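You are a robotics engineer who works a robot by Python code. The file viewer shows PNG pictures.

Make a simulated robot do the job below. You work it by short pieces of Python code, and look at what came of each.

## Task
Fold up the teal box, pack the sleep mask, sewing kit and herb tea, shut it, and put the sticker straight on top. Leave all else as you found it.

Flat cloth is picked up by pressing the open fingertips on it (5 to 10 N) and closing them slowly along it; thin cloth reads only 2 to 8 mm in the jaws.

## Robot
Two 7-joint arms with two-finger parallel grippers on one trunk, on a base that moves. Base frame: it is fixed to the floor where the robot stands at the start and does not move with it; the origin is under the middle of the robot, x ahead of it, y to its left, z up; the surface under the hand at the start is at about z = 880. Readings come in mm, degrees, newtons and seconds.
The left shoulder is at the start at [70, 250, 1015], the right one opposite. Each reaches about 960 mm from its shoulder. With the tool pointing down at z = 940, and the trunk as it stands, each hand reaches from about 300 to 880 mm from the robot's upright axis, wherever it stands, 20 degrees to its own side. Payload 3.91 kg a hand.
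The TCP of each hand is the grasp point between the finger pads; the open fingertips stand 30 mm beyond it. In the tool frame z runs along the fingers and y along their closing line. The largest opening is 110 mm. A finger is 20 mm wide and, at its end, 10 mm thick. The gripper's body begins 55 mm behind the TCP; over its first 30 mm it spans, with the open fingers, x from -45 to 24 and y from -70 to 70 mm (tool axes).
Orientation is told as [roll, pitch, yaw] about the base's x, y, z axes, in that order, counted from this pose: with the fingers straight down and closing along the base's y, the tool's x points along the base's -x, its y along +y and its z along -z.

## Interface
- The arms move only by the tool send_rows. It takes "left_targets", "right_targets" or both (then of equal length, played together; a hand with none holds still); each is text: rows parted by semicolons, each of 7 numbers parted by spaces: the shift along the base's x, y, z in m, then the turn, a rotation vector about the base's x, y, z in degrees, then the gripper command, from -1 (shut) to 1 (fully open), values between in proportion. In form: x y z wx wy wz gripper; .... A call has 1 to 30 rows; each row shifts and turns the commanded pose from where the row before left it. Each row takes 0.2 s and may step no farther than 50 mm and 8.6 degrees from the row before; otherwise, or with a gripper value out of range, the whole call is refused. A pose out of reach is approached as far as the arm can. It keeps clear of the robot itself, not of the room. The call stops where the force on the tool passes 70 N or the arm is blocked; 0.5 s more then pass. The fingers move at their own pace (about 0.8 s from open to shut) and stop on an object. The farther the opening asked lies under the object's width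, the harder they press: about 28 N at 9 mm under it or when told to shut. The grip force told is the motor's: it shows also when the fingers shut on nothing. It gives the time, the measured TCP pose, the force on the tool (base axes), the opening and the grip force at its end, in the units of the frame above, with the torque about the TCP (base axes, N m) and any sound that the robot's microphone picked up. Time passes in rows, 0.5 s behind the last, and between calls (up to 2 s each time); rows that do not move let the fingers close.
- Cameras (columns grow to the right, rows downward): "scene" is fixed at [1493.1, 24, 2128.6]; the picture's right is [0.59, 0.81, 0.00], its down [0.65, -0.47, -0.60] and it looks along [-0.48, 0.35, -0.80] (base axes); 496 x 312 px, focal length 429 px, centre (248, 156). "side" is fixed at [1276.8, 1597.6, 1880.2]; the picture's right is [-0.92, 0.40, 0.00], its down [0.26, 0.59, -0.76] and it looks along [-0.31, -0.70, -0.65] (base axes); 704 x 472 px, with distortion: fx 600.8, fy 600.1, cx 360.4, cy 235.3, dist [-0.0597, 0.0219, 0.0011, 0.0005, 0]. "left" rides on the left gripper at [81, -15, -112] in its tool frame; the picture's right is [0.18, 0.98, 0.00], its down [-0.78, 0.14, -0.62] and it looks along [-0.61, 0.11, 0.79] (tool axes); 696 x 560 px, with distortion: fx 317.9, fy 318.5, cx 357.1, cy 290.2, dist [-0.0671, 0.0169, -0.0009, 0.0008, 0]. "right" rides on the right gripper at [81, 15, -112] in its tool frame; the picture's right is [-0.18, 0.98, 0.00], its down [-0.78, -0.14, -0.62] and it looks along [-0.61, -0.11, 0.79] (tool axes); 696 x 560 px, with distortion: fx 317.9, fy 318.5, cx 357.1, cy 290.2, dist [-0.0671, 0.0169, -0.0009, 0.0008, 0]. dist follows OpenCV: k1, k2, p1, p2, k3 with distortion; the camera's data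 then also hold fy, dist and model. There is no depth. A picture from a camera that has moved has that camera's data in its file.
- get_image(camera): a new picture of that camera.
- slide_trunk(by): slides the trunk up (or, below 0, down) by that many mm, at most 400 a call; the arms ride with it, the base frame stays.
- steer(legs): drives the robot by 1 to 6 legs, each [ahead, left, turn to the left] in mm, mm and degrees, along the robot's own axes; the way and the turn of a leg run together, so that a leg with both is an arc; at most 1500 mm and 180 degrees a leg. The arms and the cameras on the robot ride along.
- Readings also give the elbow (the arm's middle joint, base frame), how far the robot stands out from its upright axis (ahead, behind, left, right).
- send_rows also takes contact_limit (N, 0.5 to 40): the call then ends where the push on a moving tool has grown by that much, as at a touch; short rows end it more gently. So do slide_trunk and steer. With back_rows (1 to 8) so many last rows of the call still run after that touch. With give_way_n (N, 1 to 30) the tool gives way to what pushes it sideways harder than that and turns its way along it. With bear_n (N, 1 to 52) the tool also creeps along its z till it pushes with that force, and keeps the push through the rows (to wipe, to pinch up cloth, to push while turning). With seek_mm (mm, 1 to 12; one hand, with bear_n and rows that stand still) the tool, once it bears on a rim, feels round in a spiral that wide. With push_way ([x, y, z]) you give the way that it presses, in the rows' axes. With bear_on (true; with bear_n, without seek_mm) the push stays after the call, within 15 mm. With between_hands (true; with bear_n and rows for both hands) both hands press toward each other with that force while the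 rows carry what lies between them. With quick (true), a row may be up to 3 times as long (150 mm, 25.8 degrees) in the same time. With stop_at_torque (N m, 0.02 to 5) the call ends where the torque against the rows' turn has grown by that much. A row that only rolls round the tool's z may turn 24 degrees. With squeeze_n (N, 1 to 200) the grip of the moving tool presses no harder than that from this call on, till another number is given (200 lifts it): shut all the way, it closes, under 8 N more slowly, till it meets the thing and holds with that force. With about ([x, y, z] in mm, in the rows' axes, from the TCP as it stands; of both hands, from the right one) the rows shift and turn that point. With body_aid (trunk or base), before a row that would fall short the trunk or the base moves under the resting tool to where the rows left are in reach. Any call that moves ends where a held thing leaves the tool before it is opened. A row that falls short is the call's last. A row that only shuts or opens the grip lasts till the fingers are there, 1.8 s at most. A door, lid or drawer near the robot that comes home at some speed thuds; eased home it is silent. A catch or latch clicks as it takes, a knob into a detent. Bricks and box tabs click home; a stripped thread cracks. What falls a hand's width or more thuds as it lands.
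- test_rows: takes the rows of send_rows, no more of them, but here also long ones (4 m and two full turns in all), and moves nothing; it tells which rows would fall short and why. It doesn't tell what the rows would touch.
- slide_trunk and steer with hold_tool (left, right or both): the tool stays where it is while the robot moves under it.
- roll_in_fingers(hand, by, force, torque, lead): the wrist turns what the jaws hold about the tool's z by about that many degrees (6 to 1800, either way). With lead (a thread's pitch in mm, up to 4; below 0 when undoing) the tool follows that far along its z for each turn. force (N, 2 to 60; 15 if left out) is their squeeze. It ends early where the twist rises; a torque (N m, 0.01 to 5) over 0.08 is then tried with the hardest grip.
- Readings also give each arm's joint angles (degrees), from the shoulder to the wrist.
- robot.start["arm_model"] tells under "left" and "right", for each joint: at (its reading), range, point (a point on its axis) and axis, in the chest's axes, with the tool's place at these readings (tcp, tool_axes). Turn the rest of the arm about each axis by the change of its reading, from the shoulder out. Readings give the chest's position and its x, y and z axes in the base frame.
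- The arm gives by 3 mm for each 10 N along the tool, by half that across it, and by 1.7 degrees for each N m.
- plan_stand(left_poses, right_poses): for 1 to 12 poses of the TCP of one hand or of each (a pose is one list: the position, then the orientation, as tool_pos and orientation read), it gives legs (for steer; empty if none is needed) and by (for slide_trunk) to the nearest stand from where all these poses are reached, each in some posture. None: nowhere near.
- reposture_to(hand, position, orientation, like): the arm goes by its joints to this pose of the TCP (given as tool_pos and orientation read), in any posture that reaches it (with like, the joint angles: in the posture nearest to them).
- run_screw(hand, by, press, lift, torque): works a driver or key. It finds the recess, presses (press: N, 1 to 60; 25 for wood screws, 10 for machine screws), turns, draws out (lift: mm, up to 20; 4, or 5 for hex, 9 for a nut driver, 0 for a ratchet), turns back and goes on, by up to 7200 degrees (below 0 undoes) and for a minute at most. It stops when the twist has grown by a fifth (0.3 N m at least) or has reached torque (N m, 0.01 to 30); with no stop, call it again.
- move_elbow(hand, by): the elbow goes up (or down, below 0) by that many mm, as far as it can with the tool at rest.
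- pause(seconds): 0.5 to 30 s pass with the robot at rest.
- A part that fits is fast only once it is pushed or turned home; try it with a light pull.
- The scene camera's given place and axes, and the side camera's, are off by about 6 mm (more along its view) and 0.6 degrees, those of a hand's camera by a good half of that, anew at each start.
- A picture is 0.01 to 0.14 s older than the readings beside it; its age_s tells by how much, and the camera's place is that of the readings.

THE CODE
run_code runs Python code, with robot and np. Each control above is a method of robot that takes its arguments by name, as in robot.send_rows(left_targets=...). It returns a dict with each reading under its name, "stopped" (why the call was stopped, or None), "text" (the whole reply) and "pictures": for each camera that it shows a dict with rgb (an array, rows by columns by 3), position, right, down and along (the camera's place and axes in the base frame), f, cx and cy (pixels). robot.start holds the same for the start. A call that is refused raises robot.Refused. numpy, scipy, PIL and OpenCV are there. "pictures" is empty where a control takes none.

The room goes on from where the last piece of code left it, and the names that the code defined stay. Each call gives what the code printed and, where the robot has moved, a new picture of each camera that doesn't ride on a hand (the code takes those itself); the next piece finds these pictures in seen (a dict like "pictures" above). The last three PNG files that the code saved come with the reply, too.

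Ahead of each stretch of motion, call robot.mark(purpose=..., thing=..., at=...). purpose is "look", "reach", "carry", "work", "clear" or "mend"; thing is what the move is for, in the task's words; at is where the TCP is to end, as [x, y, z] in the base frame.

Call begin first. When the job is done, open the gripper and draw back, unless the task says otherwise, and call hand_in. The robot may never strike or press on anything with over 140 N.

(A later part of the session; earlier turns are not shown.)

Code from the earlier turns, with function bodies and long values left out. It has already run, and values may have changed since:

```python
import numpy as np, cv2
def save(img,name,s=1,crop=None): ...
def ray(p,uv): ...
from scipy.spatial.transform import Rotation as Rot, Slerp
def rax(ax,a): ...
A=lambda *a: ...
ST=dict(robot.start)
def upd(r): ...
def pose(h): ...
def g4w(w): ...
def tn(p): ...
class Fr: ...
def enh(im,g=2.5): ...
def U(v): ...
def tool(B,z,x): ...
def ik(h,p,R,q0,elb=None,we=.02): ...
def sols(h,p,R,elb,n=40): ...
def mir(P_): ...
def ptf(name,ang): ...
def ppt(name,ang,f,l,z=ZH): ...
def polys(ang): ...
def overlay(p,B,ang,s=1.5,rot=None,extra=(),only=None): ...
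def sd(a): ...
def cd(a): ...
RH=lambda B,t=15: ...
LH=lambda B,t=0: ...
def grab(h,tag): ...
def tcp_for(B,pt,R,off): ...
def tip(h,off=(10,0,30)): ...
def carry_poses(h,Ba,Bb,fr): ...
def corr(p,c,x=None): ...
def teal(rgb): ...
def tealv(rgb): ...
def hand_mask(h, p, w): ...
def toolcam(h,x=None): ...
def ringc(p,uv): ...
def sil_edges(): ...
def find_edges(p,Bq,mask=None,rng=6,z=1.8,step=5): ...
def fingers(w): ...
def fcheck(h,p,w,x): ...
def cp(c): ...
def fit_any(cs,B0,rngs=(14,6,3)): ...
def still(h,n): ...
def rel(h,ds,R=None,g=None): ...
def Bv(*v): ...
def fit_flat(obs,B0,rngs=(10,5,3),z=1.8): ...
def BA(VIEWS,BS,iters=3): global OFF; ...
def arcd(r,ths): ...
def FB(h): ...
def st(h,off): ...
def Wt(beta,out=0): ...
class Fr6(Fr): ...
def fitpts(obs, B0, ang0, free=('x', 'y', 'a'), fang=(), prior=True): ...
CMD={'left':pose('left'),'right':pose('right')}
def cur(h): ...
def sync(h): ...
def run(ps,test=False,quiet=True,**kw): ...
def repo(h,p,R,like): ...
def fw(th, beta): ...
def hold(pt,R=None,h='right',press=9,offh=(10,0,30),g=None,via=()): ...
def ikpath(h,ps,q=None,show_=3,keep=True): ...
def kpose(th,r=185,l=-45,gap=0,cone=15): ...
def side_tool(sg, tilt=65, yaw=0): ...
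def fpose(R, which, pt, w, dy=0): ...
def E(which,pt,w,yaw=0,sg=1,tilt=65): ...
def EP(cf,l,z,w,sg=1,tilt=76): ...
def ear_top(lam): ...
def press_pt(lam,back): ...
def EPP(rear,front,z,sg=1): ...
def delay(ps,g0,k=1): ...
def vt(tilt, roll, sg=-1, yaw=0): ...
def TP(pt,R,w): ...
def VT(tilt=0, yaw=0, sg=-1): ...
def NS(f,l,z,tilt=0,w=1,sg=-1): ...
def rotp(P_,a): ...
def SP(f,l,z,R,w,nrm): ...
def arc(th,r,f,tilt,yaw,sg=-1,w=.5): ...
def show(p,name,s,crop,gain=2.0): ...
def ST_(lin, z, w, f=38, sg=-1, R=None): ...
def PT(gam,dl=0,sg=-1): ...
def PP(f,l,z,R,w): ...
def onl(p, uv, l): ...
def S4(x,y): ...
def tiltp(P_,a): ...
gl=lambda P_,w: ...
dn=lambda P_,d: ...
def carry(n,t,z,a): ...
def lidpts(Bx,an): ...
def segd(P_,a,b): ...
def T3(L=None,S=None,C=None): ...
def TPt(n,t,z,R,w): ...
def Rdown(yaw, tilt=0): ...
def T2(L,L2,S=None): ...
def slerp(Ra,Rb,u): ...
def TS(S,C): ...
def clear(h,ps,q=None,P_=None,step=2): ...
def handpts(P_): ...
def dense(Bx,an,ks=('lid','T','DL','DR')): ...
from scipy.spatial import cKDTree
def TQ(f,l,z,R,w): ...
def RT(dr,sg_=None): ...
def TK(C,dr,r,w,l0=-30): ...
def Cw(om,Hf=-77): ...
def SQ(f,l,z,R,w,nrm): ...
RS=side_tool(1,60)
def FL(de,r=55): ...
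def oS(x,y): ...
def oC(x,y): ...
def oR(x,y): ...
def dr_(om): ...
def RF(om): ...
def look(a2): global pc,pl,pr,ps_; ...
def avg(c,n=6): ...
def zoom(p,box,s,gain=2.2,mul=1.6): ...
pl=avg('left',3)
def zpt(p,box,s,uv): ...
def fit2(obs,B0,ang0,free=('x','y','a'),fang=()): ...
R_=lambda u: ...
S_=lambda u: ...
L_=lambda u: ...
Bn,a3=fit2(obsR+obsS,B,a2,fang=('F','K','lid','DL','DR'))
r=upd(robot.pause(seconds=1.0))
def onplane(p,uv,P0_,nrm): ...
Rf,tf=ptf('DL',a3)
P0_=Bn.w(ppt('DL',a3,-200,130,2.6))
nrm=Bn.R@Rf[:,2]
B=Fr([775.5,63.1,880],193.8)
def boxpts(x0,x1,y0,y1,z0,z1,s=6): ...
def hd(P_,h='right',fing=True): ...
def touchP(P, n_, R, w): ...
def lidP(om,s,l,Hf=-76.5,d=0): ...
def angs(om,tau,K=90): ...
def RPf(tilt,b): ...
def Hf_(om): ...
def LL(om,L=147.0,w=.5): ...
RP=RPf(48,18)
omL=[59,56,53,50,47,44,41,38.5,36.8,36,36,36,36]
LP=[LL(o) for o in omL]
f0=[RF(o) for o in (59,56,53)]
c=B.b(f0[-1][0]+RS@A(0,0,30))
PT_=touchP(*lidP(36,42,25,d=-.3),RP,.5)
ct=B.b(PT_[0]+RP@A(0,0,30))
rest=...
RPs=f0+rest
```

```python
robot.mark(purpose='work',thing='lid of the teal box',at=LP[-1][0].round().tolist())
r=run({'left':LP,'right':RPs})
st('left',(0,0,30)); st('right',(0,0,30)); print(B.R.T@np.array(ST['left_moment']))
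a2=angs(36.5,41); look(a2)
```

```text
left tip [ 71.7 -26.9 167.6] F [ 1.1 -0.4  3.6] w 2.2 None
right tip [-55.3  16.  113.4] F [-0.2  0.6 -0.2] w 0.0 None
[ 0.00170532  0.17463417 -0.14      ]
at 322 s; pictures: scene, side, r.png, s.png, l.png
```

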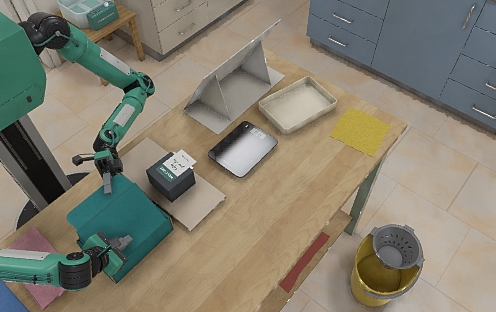

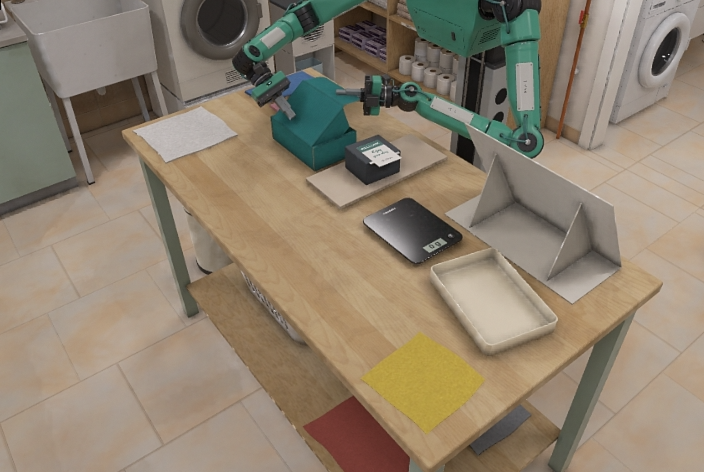

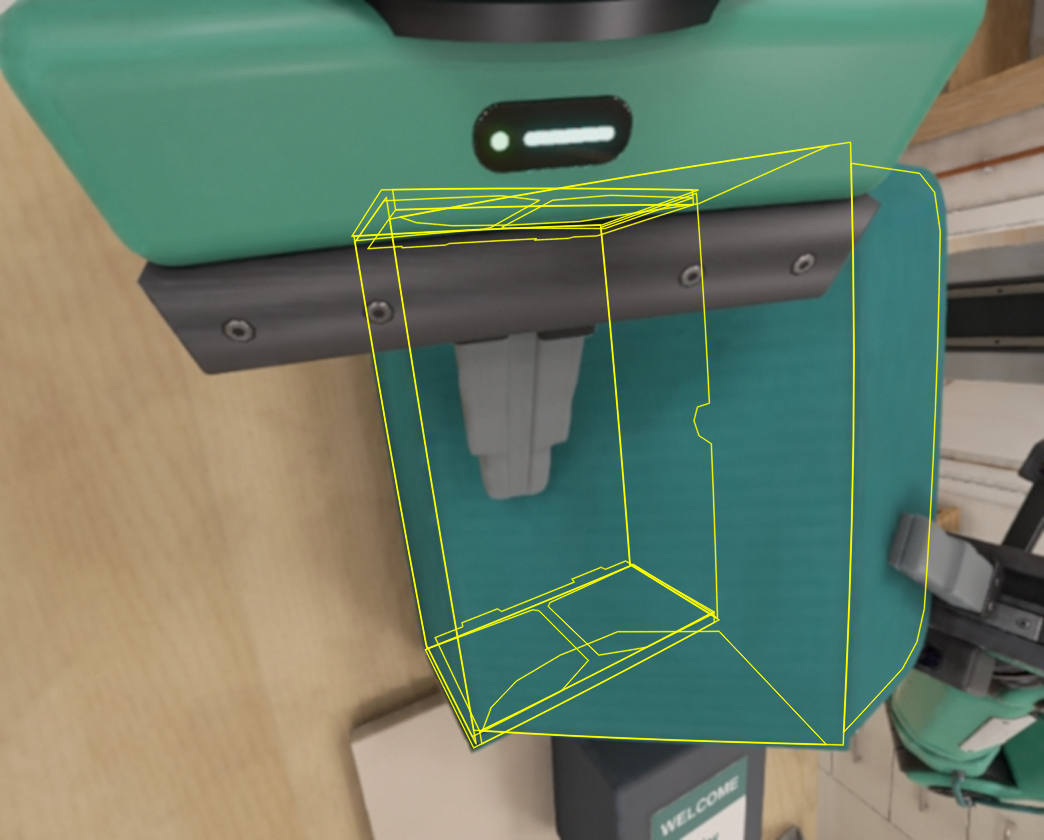

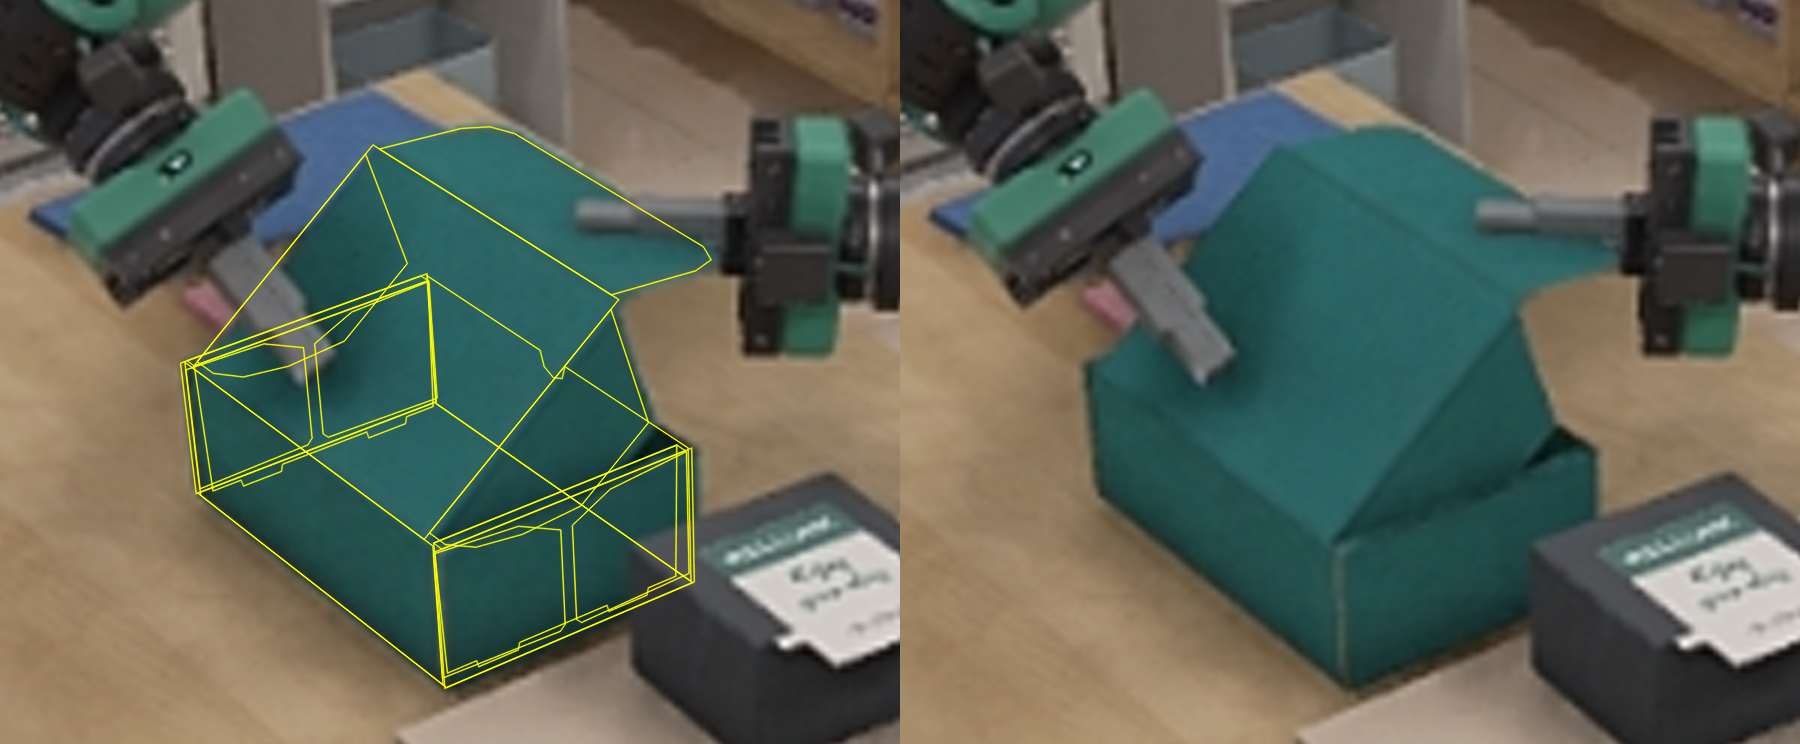

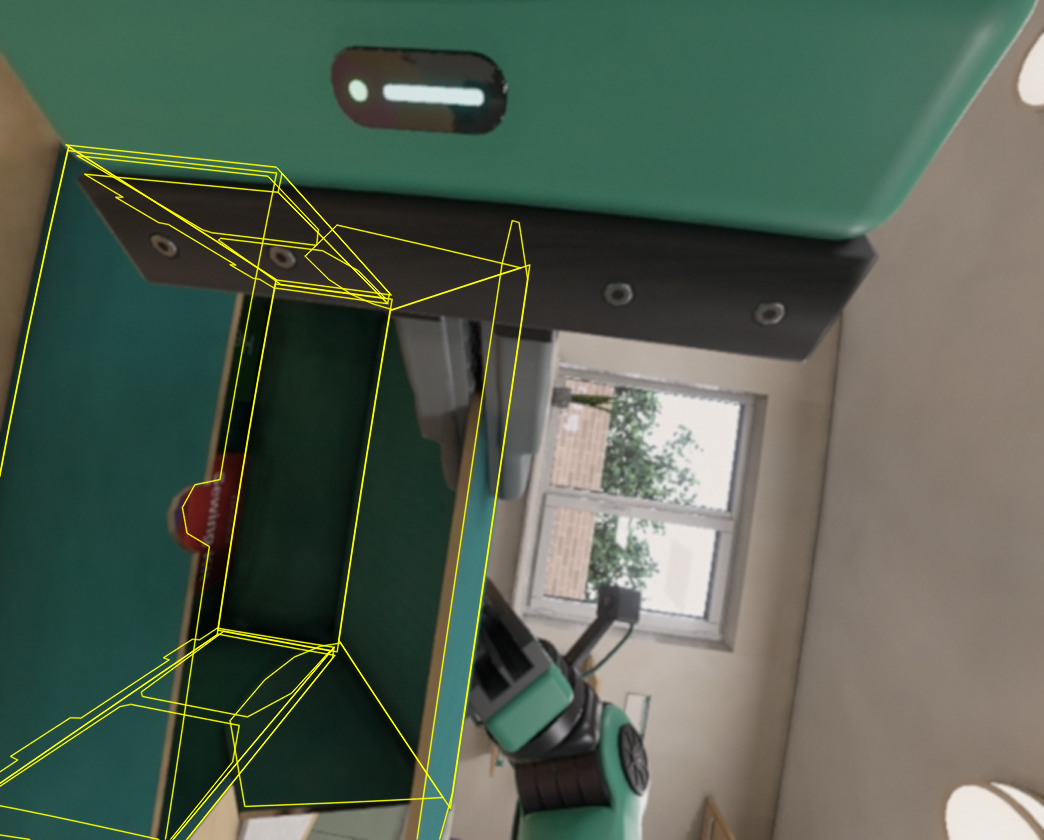

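```python
Cc=(Hf_(36)+147*cd(36),82.4+147*sd(36))
LP=[TK(Cc,-4,28,14,-28.3),TK(Cc,-4,40,15,-28.3),TK(Cc,-4.5,62,15,-26),TK(Cc,-5,83,15,-21)]
R20=RT(20)
def LQ(f,l,z,dr,w): return TQ(f,l,z,RT(dr),w)
LP+=[LQ(128,-13,168,2,15),LQ(124,-5,176,9,.5),LQ(116,2,178,15,.5),LQ(110,6,177,20,.5)]
PT_=touchP(*lidP(36,42,25,d=-1.6),RP,.5)
p0=cur('right')
RPs=[PT_]*len(LP)
for P_ in LP:
    tr=cKDTree(dense(B,angs(37,50),('lid','T','DR','OR','F'))); print(B.b(P_[0]+P_[1]@A(0,0,30)).round(),tr.query(hd(P_,'left'))[0].min().round(1),end='; ')
print(); ikpath('left',LP,show_=2); clear('left',LP)
robot.mark(purpose='reach',thing='tuck flap of the teal box',at=LP[-1][0].round().tolist())
r=run({'left':LP,'right':RPs})
st('left',(0,0,30)); st('right',(0,0,30)); print(ST['left_elbow'],tn(A(*ST['left_elbow'])))
a2=angs(36.5,50); a2['F']=87.5; look(a2)
```

```text
[ 70. -28. 167.] 0.6; [ 82. -28. 166.] 0.9; [104. -26. 164.] 1.6; [125. -21. 162.] 7.4; [128. -13. 168.] 11.0; [124.  -5. 176.] 11.4; [116.   2. 178.] 9.3; [110.   6. 177.] 7.1; 
0 [ 18.  32. -46. 122. -23. -25. 143.] e 0.0 elb [ 456. -447.   60.] wr [ 250. -154.  154.] tcp [ 95. -46. 165.]
2 [ 13.  32. -46. 126. -27. -26. 143.] e 0.0 elb [ 485. -447.   51.] wr [ 284. -152.  150.] tcp [128. -43. 162.]
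4 [ 15.  32. -49. 131. -20. -36. 140.] e 0.0 elb [ 474. -448.   55.] wr [ 308. -139.  174.] tcp [153. -30. 169.]
6 [ 25.  30. -52. 132.  -2. -51. 139.] e 0.0 elb [ 416. -437.   71.] wr [ 290. -124.  225.] tcp [140. -15. 184.]
7 [ 27.  29. -52. 132.   4. -56. 139.] e 0.0 elb [ 399. -431.   77.] wr [ 279. -120.  239.] tcp [133. -11. 185.]
(0, 200, 197, 354, [-137, 323, 940])
(2, 225, 218, 362, [-165, 323, 931])
(4, 215, 214, 384, [-155, 324, 935])
(6, 173, 173, 400, [-97, 313, 951])
(7, 164, 164, 403, [-79, 307, 957])
left tip [110.7   5.9 177.2] F [-0.7  0.1  0.4] w 0.0 None
right tip [-55.2  19.3 112.4] F [-1.8  0.6  2.7] w 0.0 None
[284.7, 387.1, 959.4] [-79.64474245 307.37142633 959.4       ]
at 324 s; pictures: scene, side, r.png, s.png, l.png
```

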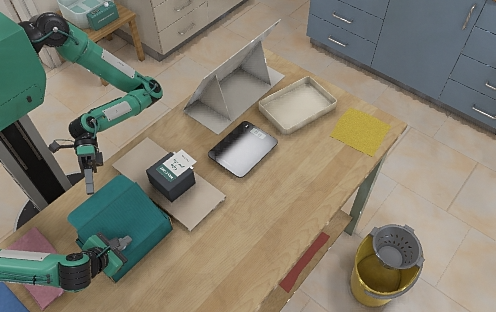

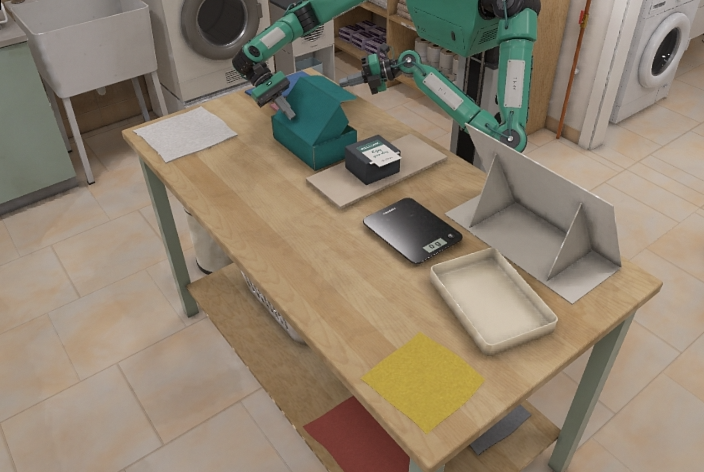

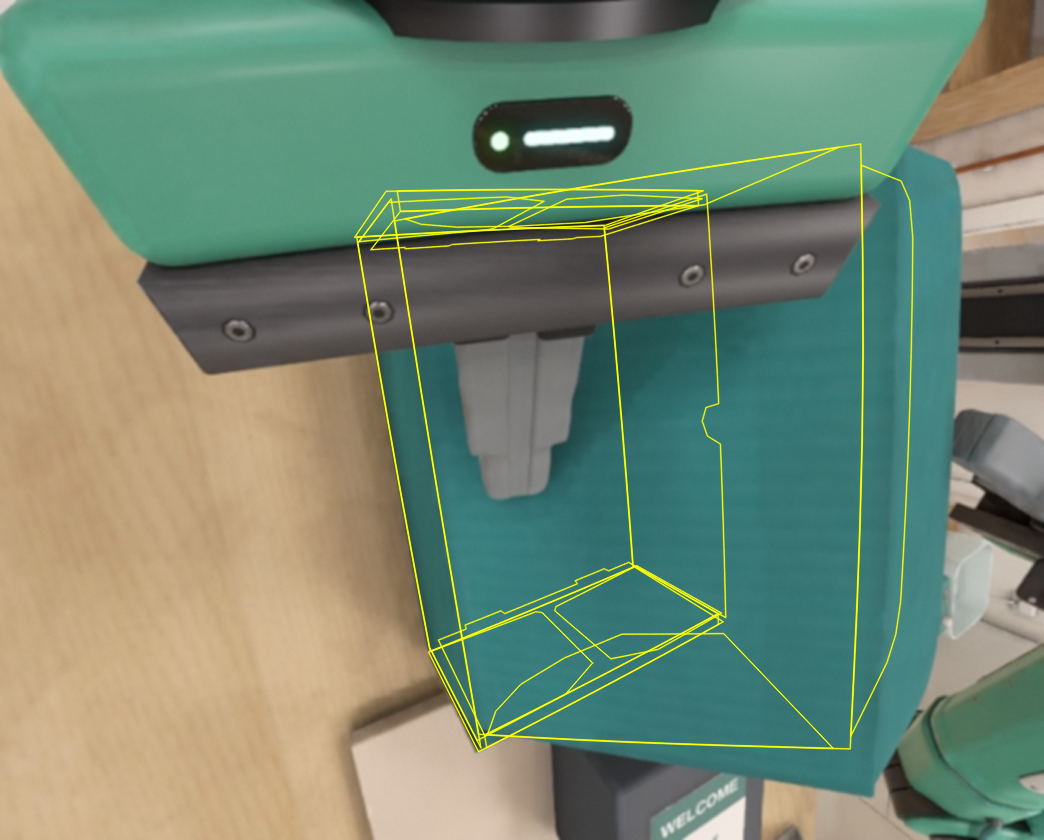

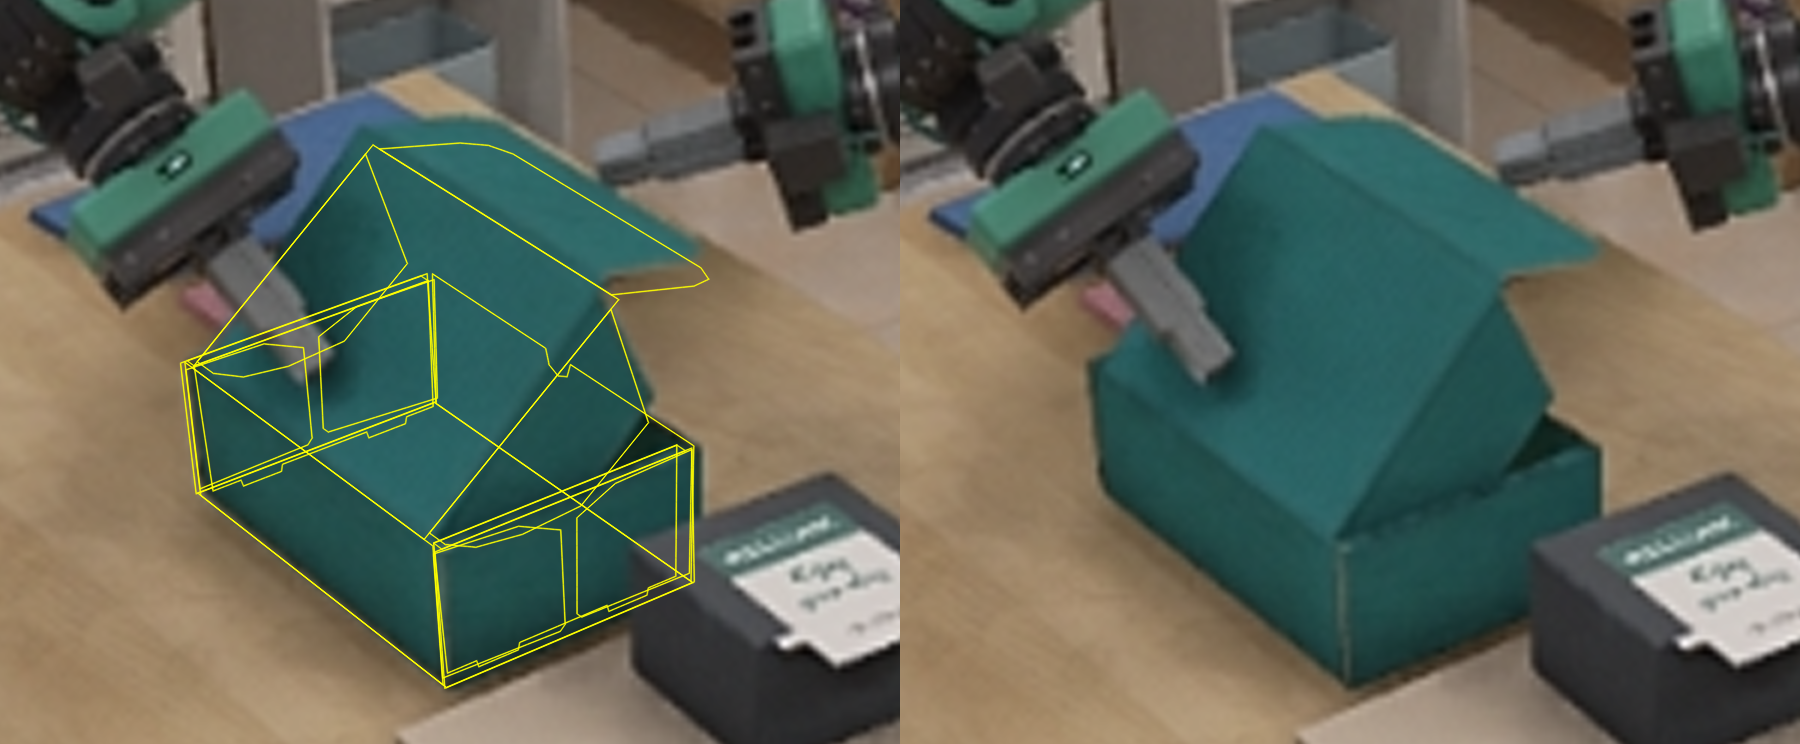

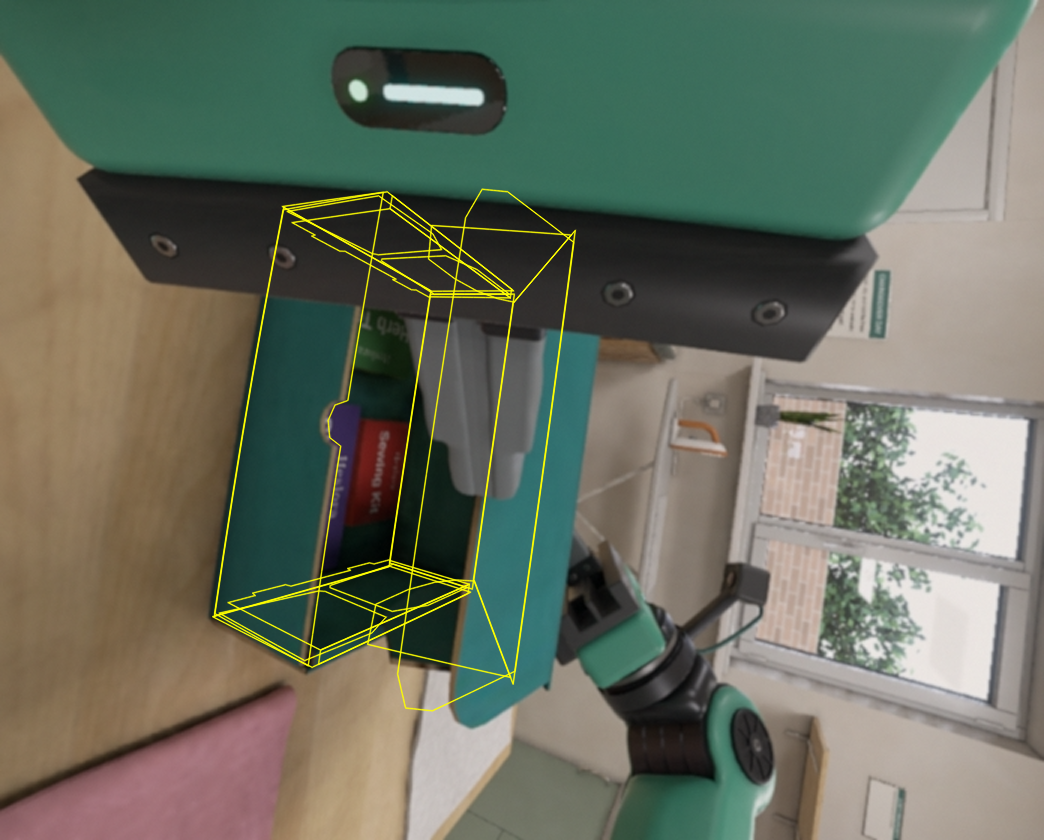

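```python
pl=avg('left',3); pr=avg('right',3); ps_=avg('side',4)
save(zoom(pl,(120,180,420,500),3.5,1.6,1.5),'l.png')
save(zoom(pr,(220,80,670,560),2.2,1.5,1.4),'r.png')
save(zoom(ps_,(262,62,372,178),9,1.0,1.7),'s.png')
```

```text
at 324 s; pictures: l.png, r.png, s.png
```

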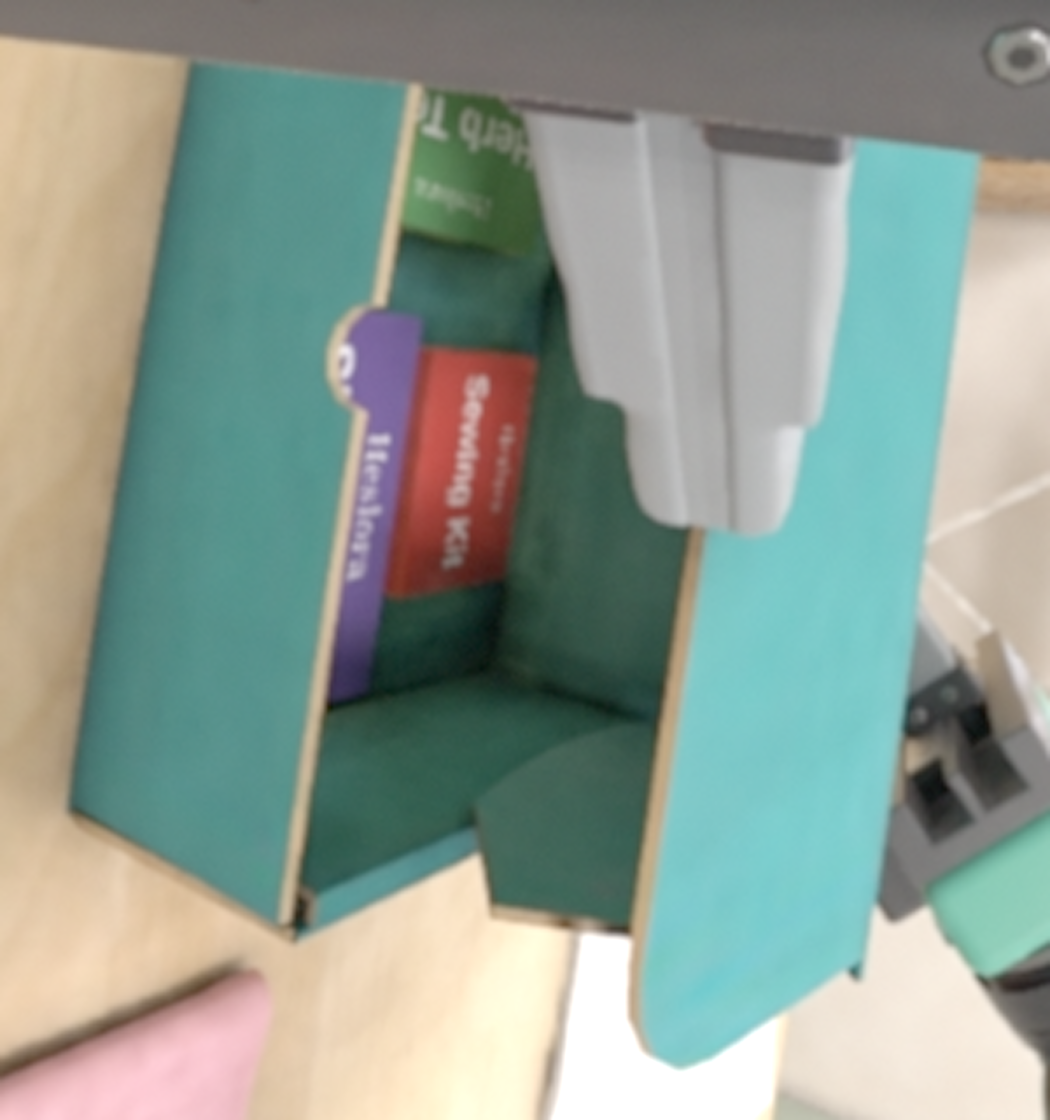

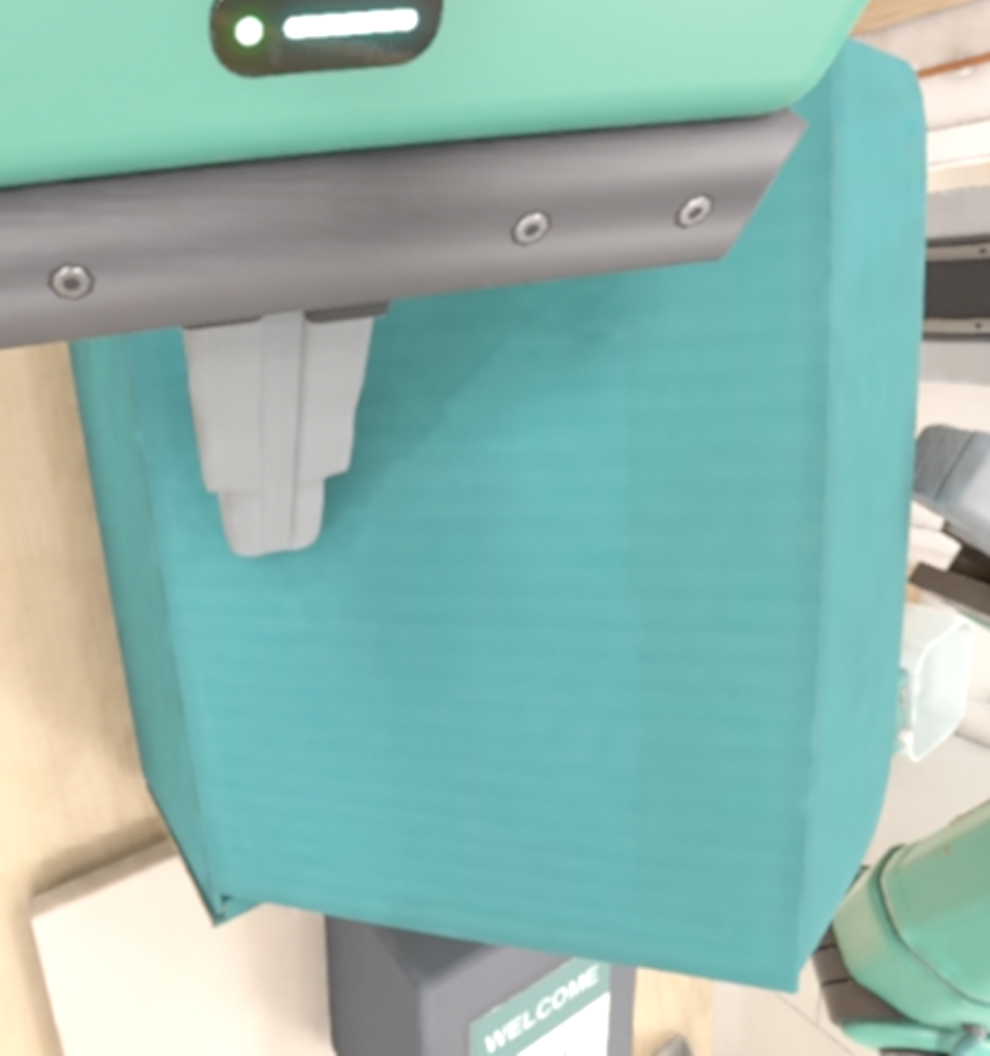

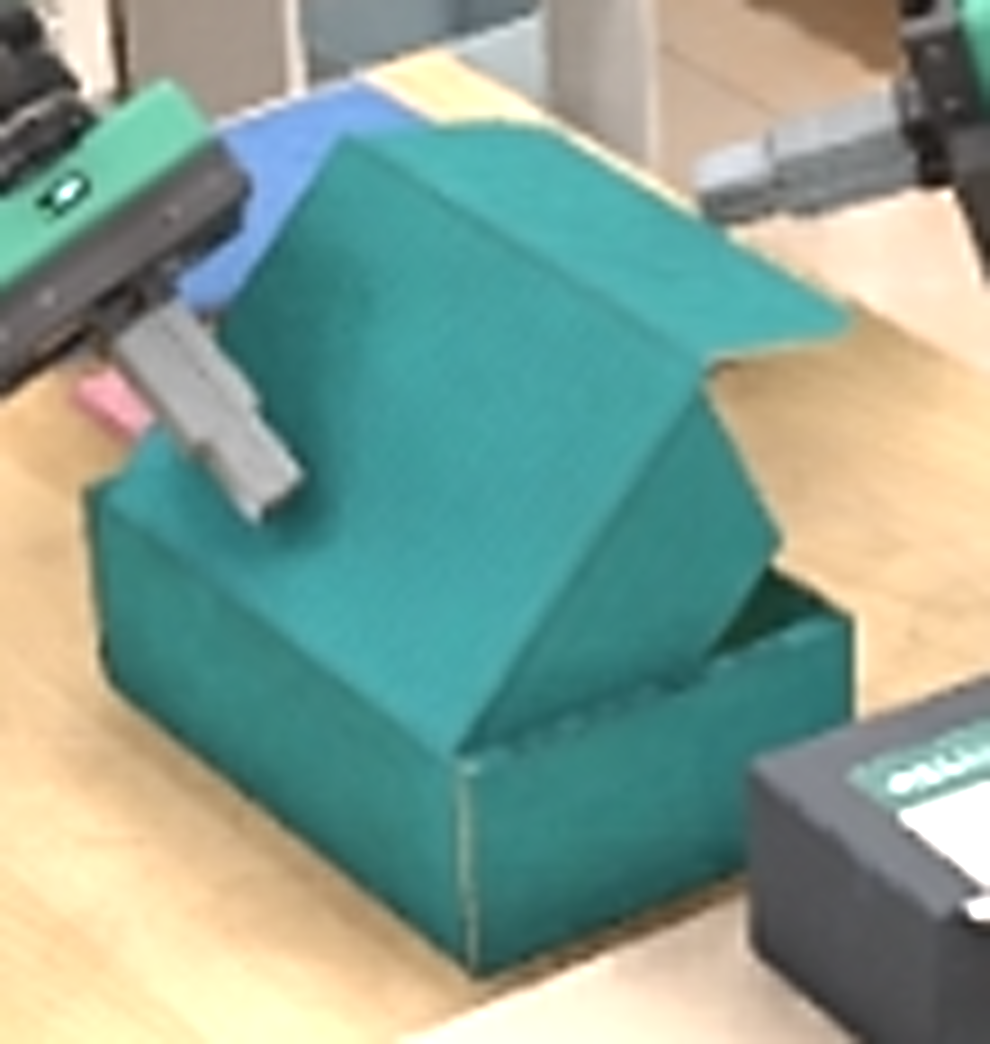

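```python
L_=lambda u:zpt(pl,(120,180),3.5,u); R_=lambda u:zpt(pr,(220,80),2.2,u); S_=lambda u:zpt(ps_,(262,62),9,u)
obs=[(pl,L_((72,808)),'F',76,116,.4,1),(pl,L_((286,922)),'F',154.3,116,1.5,1),(pl,L_((358,412)),'F',154.3,11,1.5,1),(pl,L_((381,306)),'F',154.3,-11,1.5,1),(pl,L_((296,940)),'OL',77,196,.4,1),
 (pl,L_((860,980)),'lid',-304,107,.4,1),(pl,L_((492,912)),'DL',-273,175,1.5,1),(pl,L_((472,800)),'DL',-220,175,2.6,.5),(pl,L_((678,1068)),'T',-355,101,.4,.3),(pl,L_((640,1040)),'T',-369,95,1.5,.5),(pl,L_((634,945)),'T',-375,81,1.5,.3),
 (pr,R_((218,925)),'OR',-77,-196,.4,1),(pr,R_((796,990)),'lid',-304,-107,.4,1),(pr,R_((148,785)),'K',-76,-114.5,.4,1)]
obs+=[(ps_,S_(u),pn,f_,l_,z_,3) for u,pn,f_,l_,z_ in [((780,542),'DR',-273,-175,.4),((703,365),'lid',-304,-107,.4),((343,135),'lid',-304,107,.4),((852,617),'OR',77,-196,.4),((470,762),'OR',-77,-196,.4),((480,982),'OR',-77,-117.5,.4),((105,678),'K',-76,114.5,.4),((85,492),'OL',-77,196,.4),((850,320),'T',-369,-95,.4)]]
Bn,a3=fit2(obs,B,a2,fang=('F','K','lid','T'))
print('om',180-a3['K']-a3['lid'])
def info(Bx,a):
    for nm,x in [('H',ppt('lid',a,-156,0,2.6)),('C',ppt('lid',a,-304,0,2.6)),('tuck tip outer',ppt('T',a,-375,0,.4)),('wall top inner',ppt('F',a,154.3,0,2.6))]: print(nm,B.b(Bx.w(x)).round(1))
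info(Bn,a3)
print('tuck edge',Bn.b(onplane(pl,[L_(u) for u in [(705,535),(672,740),(646,900)]],Bn.w(ppt('T',a3,-375,0,.4)),Bn.R@ptf('T',a3)[0][:,2])).round(1))
nl=Bn.R@ptf('lid',a3)[0][:,2]; P0_=Bn.w(ppt('lid',a3,-200,0,.4)); p,R=pose('right')
print([round(float(-(p+R@A(a*9.3,b*10,29.5)-P0_)@nl),1) for a in(1,-1) for b in(1,-1)])
save(overlay(pl,Bn,a3,1.5),'l.png',1,None)
```

```text
pose [773.1  62.6 880. ] 193.65 pitch 0 roll 0 in B [ 2.4 -0.1  0. ] {'F': 87.8, 'K': 90.4, 'lid': 46.7, 'T': 53.7} 
res [[3.2, 0.9], [0.2, -1.6], [-1.5, 1.1], [0.1, 1.6], [0.0, -0.1], [0.1, 2.4], [0.9, 3.0], [-1.2, 1.4], [-6.2, 5.6], [-0.3, -0.5], [2.0, -5.1], [-3.0, -1.5], [-3.0, 1.5], [1.3, 5.7], [-0.2, 0.1], [0.2, -0.2], [-0.7, -0.3], [-0.3, 0.2], [-0.8, 1.3], [-0.2, -0.4], [-0.1, 1.1], [-1.0, -0.8], [-0.2, 0.2]]
om 42.8693729923581
H [-73.    0.1  82.6]
C [ 35.5  -0.2 183.3]
tuck tip outer [105.6  -0.4 172.1]
wall top inner [81.4 -0.3 80.8]
tuck edge [[100.8  17.9 172.6]
 [101.6  48.1 172.4]
 [102.3  71.5 172.3]]
[18.3, 9.9, 5.8, -2.6]
at 324 s; pictures: l.png
```

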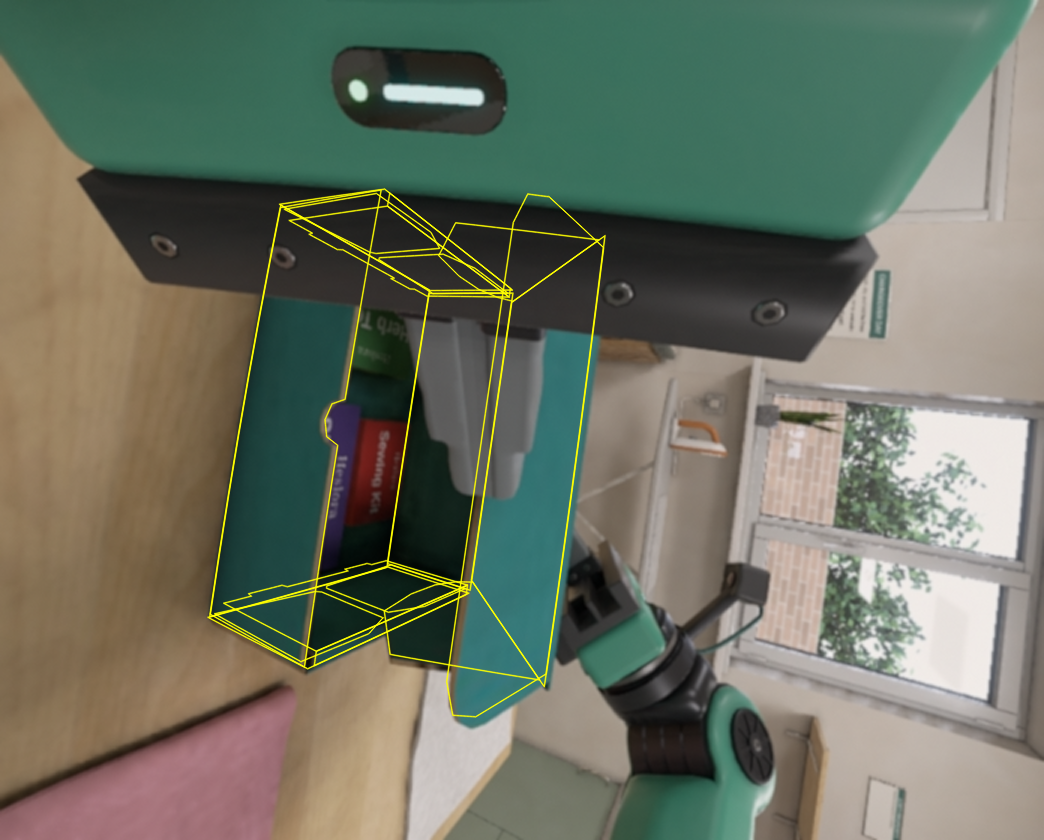

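```python
B=Fr(Bn.o,Bn.a); H0=-75.4
p,R=pose('right'); cc=B.b(p+R@A(-9.3,-10,29.5)); s_R=np.hypot(cc[0]-H0,cc[2]-82.5); print(cc,s_R)
pR0=CMD['right'][0].copy(); RR0=CMD['right'][1].copy()
def RLid(om,ex=0): 
    a,n_=lidP(om,s_R,0,H0); b,_=lidP(42.9,s_R,0,H0); return (pR0+B.R@(a-b-ex*n_),RR0,g4w(.5))
def tuckP(om,phi,r,l=10,ex=1.2,Hf=H0):
    C=A(Hf+148*cd(om),l,82.6+148*sd(om)); n_=A(-sd(phi),0,cd(phi)); return touchP(C+r*A(cd(phi),0,sd(phi))+(2.2-ex)*n_,n_,RT(20),.5)
LP=[LQ(109,6,182,20,.5),LQ(108,6,179,20,.5),LQ(106,6,170,20,.5)]+[tuckP(36,ph,r) for ph,r in [(-19,63),(-28,62),(-37,61),(-46,60),(-54,58.5),(-61,57),(-66,56),(-69,55.5)]]
RPs=[RLid(41,.3),RLid(38,.7)]+[RLid(35.5,1)]*(len(LP)-2)
for P_ in LP: print(B.b(P_[0]+P_[1]@A(0,0,30)).round(),end=' ')
print(); ikpath('left',LP,show_=5)
robot.mark(purpose='work',thing='tuck flap of the teal box',at=LP[-1][0].round().tolist())
r=run({'left':LP,'right':RPs})
st('left',(0,0,30)); st('right',(0,0,30)); print(tn(A(*ST['left_elbow'])))
a2=dict(a3,K=90,lid=54,T=105); look(a2)
```

```text
[-46.17007421  25.83423095 109.20522591] 39.5923938692462
[109.   6. 182.] [108.   6. 179.] [106.   6. 170.] [105.  18. 161.] [101.  18. 152.] [ 95.  18. 145.] [ 88.  18. 138.] [ 81.  18. 134.] [ 74.  18. 131.] [ 70.  18. 128.] [ 69.  18. 122.] 
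0 [ 29.  30. -53. 132.   5. -56. 141.] e 0.0 elb [ 392. -434.   83.] wr [ 278. -120.  244.] tcp [132. -11. 190.]
5 [ 27.  28. -54. 126.   1. -51. 141.] e 0.0 elb [ 402. -425.   71.] wr [ 264. -108.  206.] tcp [118.   1. 153.]
10 [ 27.  28. -54. 121.   1. -46. 140.] e 0.0 elb [ 399. -423.   72.] wr [ 238. -108.  184.] tcp [ 92.   1. 131.]
left tip [ 69.5  18.6 123.4] F [2.1 1.4 0.4] w 0.0 None
right tip [-52.9  18.2 106.6] F [ 0.  -0.7  4.6] w 0.0 None
[-80.37572335 298.58987368 951.2       ]
at 327 s; pictures: scene, side, r.png, s.png, l.png
```

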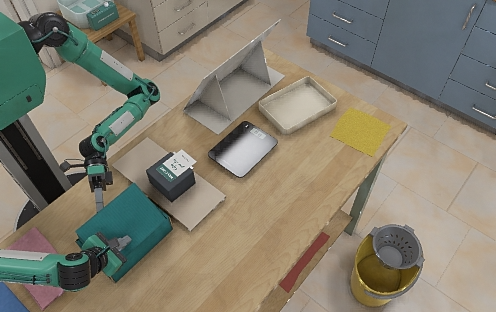

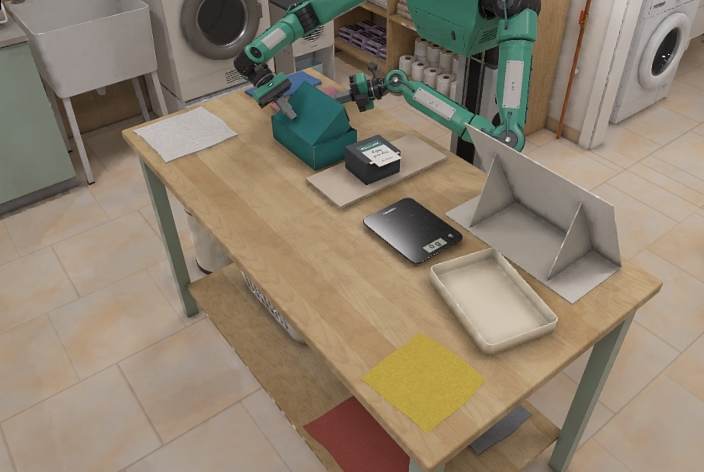

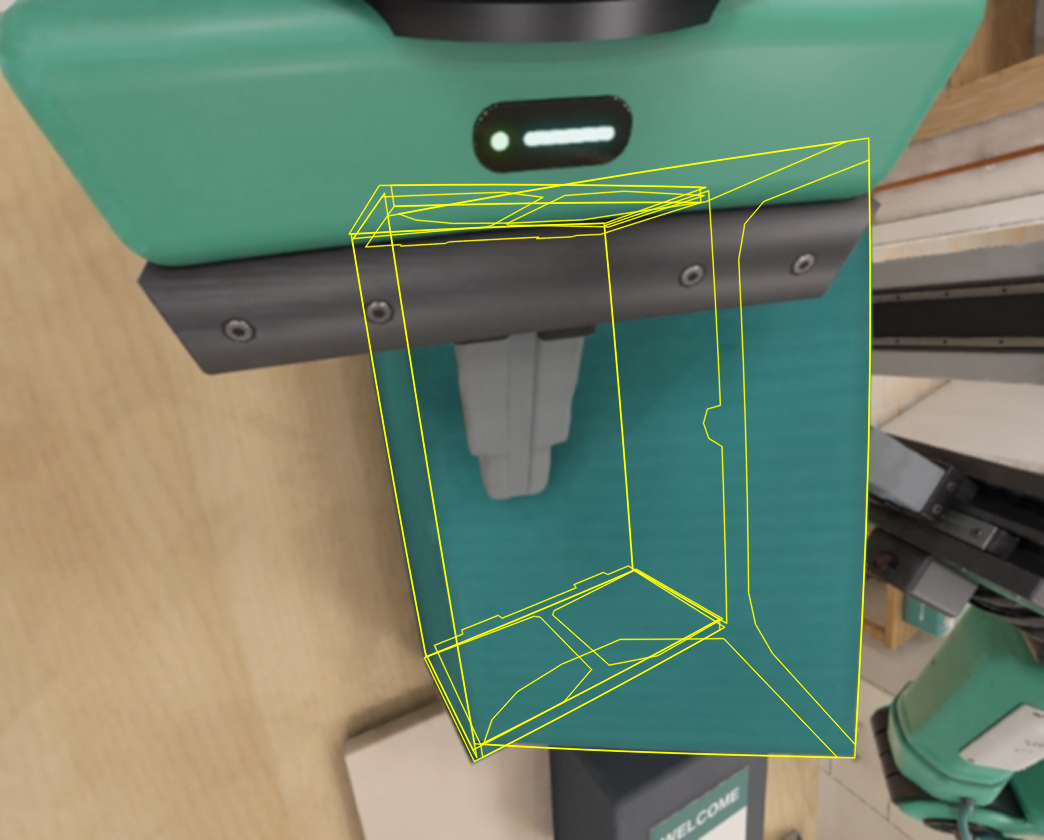

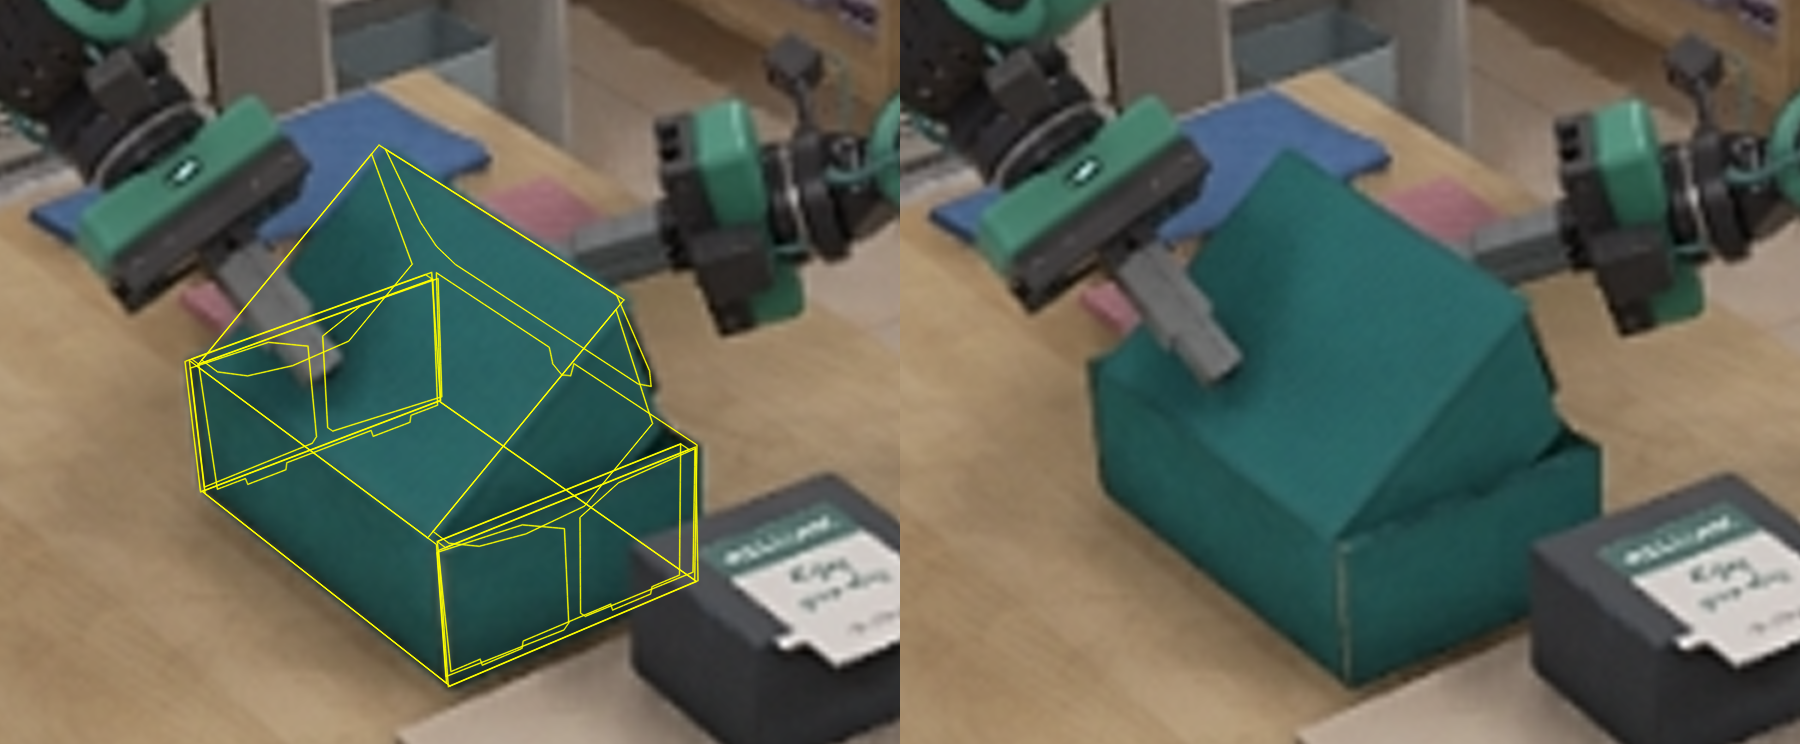

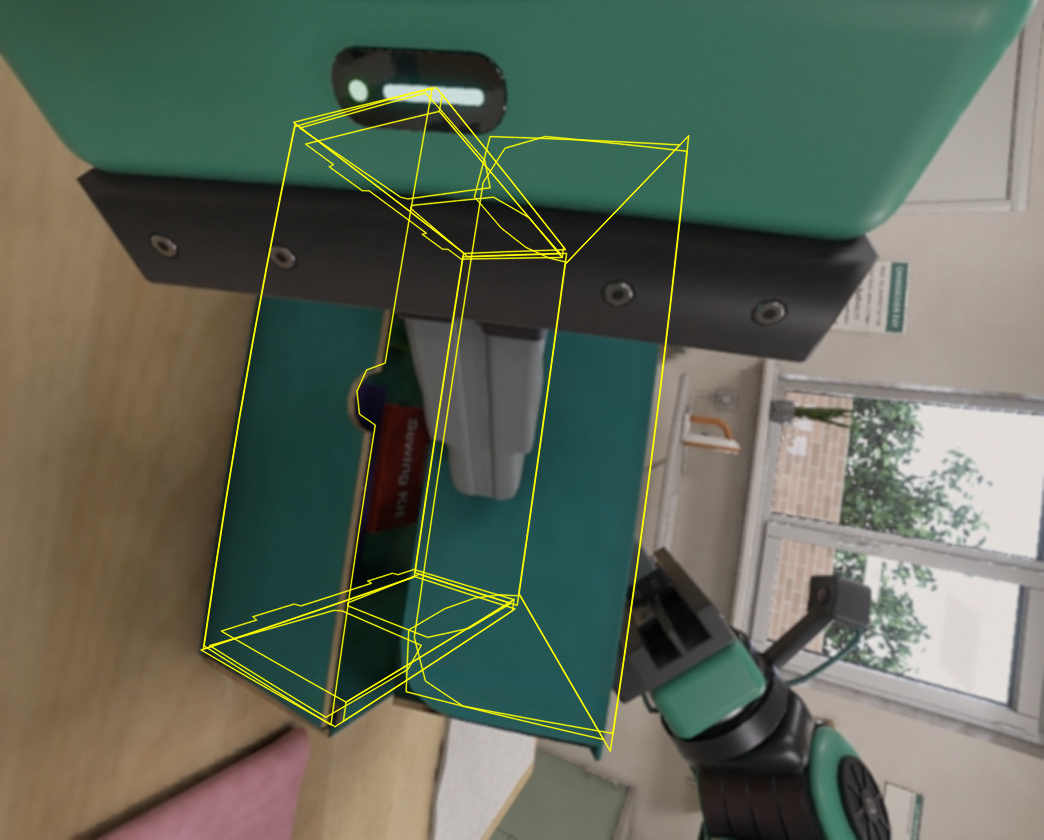

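```python
def tuckZ(om,phi,zc,ex=1.2):
    lo,hi=15,70
    for i in range(30):
        m=(lo+hi)/2; P_=tuckP(om,phi,m,ex=ex); z=B.b(P_[0]+P_[1]@A(0,0,30))[2]
        lo,hi=(m,hi) if z>zc else (lo,m)
    return P_
oms=[32.5,30,27.5,25,22.5,20,17.5]
LP=[tuckZ(o,ph,z) for o,ph,z in zip(oms[:5],[-72.5,-76,-78.5,-79.5,-79],[116,110,105,103,103])]
c=B.b(LP[-1][0]+LP[-1][1]@A(0,0,30)); LP+=[LQ(c[0]+8,c[1]-2,105,20,.5),LQ(c[0]+22,c[1]-8,112,20,.5)]
RPs=[RLid(o+1,1.2+.1*i) for i,o in enumerate(oms)]
for P_ in LP: print(B.b(P_[0]+P_[1]@A(0,0,30)).round(),end=' ')
robot.mark(purpose='work',thing='lid of the teal box',at=RPs[-1][0].round().tolist())
r=run({'left':LP,'right':RPs})
st('left',(0,0,30)); st('right',(0,0,30))
a2=dict(a3,K=90,lid=72,T=95); look(a2)
```

```text
[ 71.  18. 116.] [ 72.  18. 110.] [ 73.  18. 105.] [ 74.  18. 103.] [ 76.  18. 103.] [ 84.  16. 105.] [ 98.  10. 112.] left tip [ 98.1  10.8 111.3] F [ 0.1  0.3 -0.1] w 0.0 None
right tip [-49.3  17.7  98.4] F [-1.8 -0.9  7.8] w 0.0 None
at 329 s; pictures: scene, side, r.png, s.png, l.png
```

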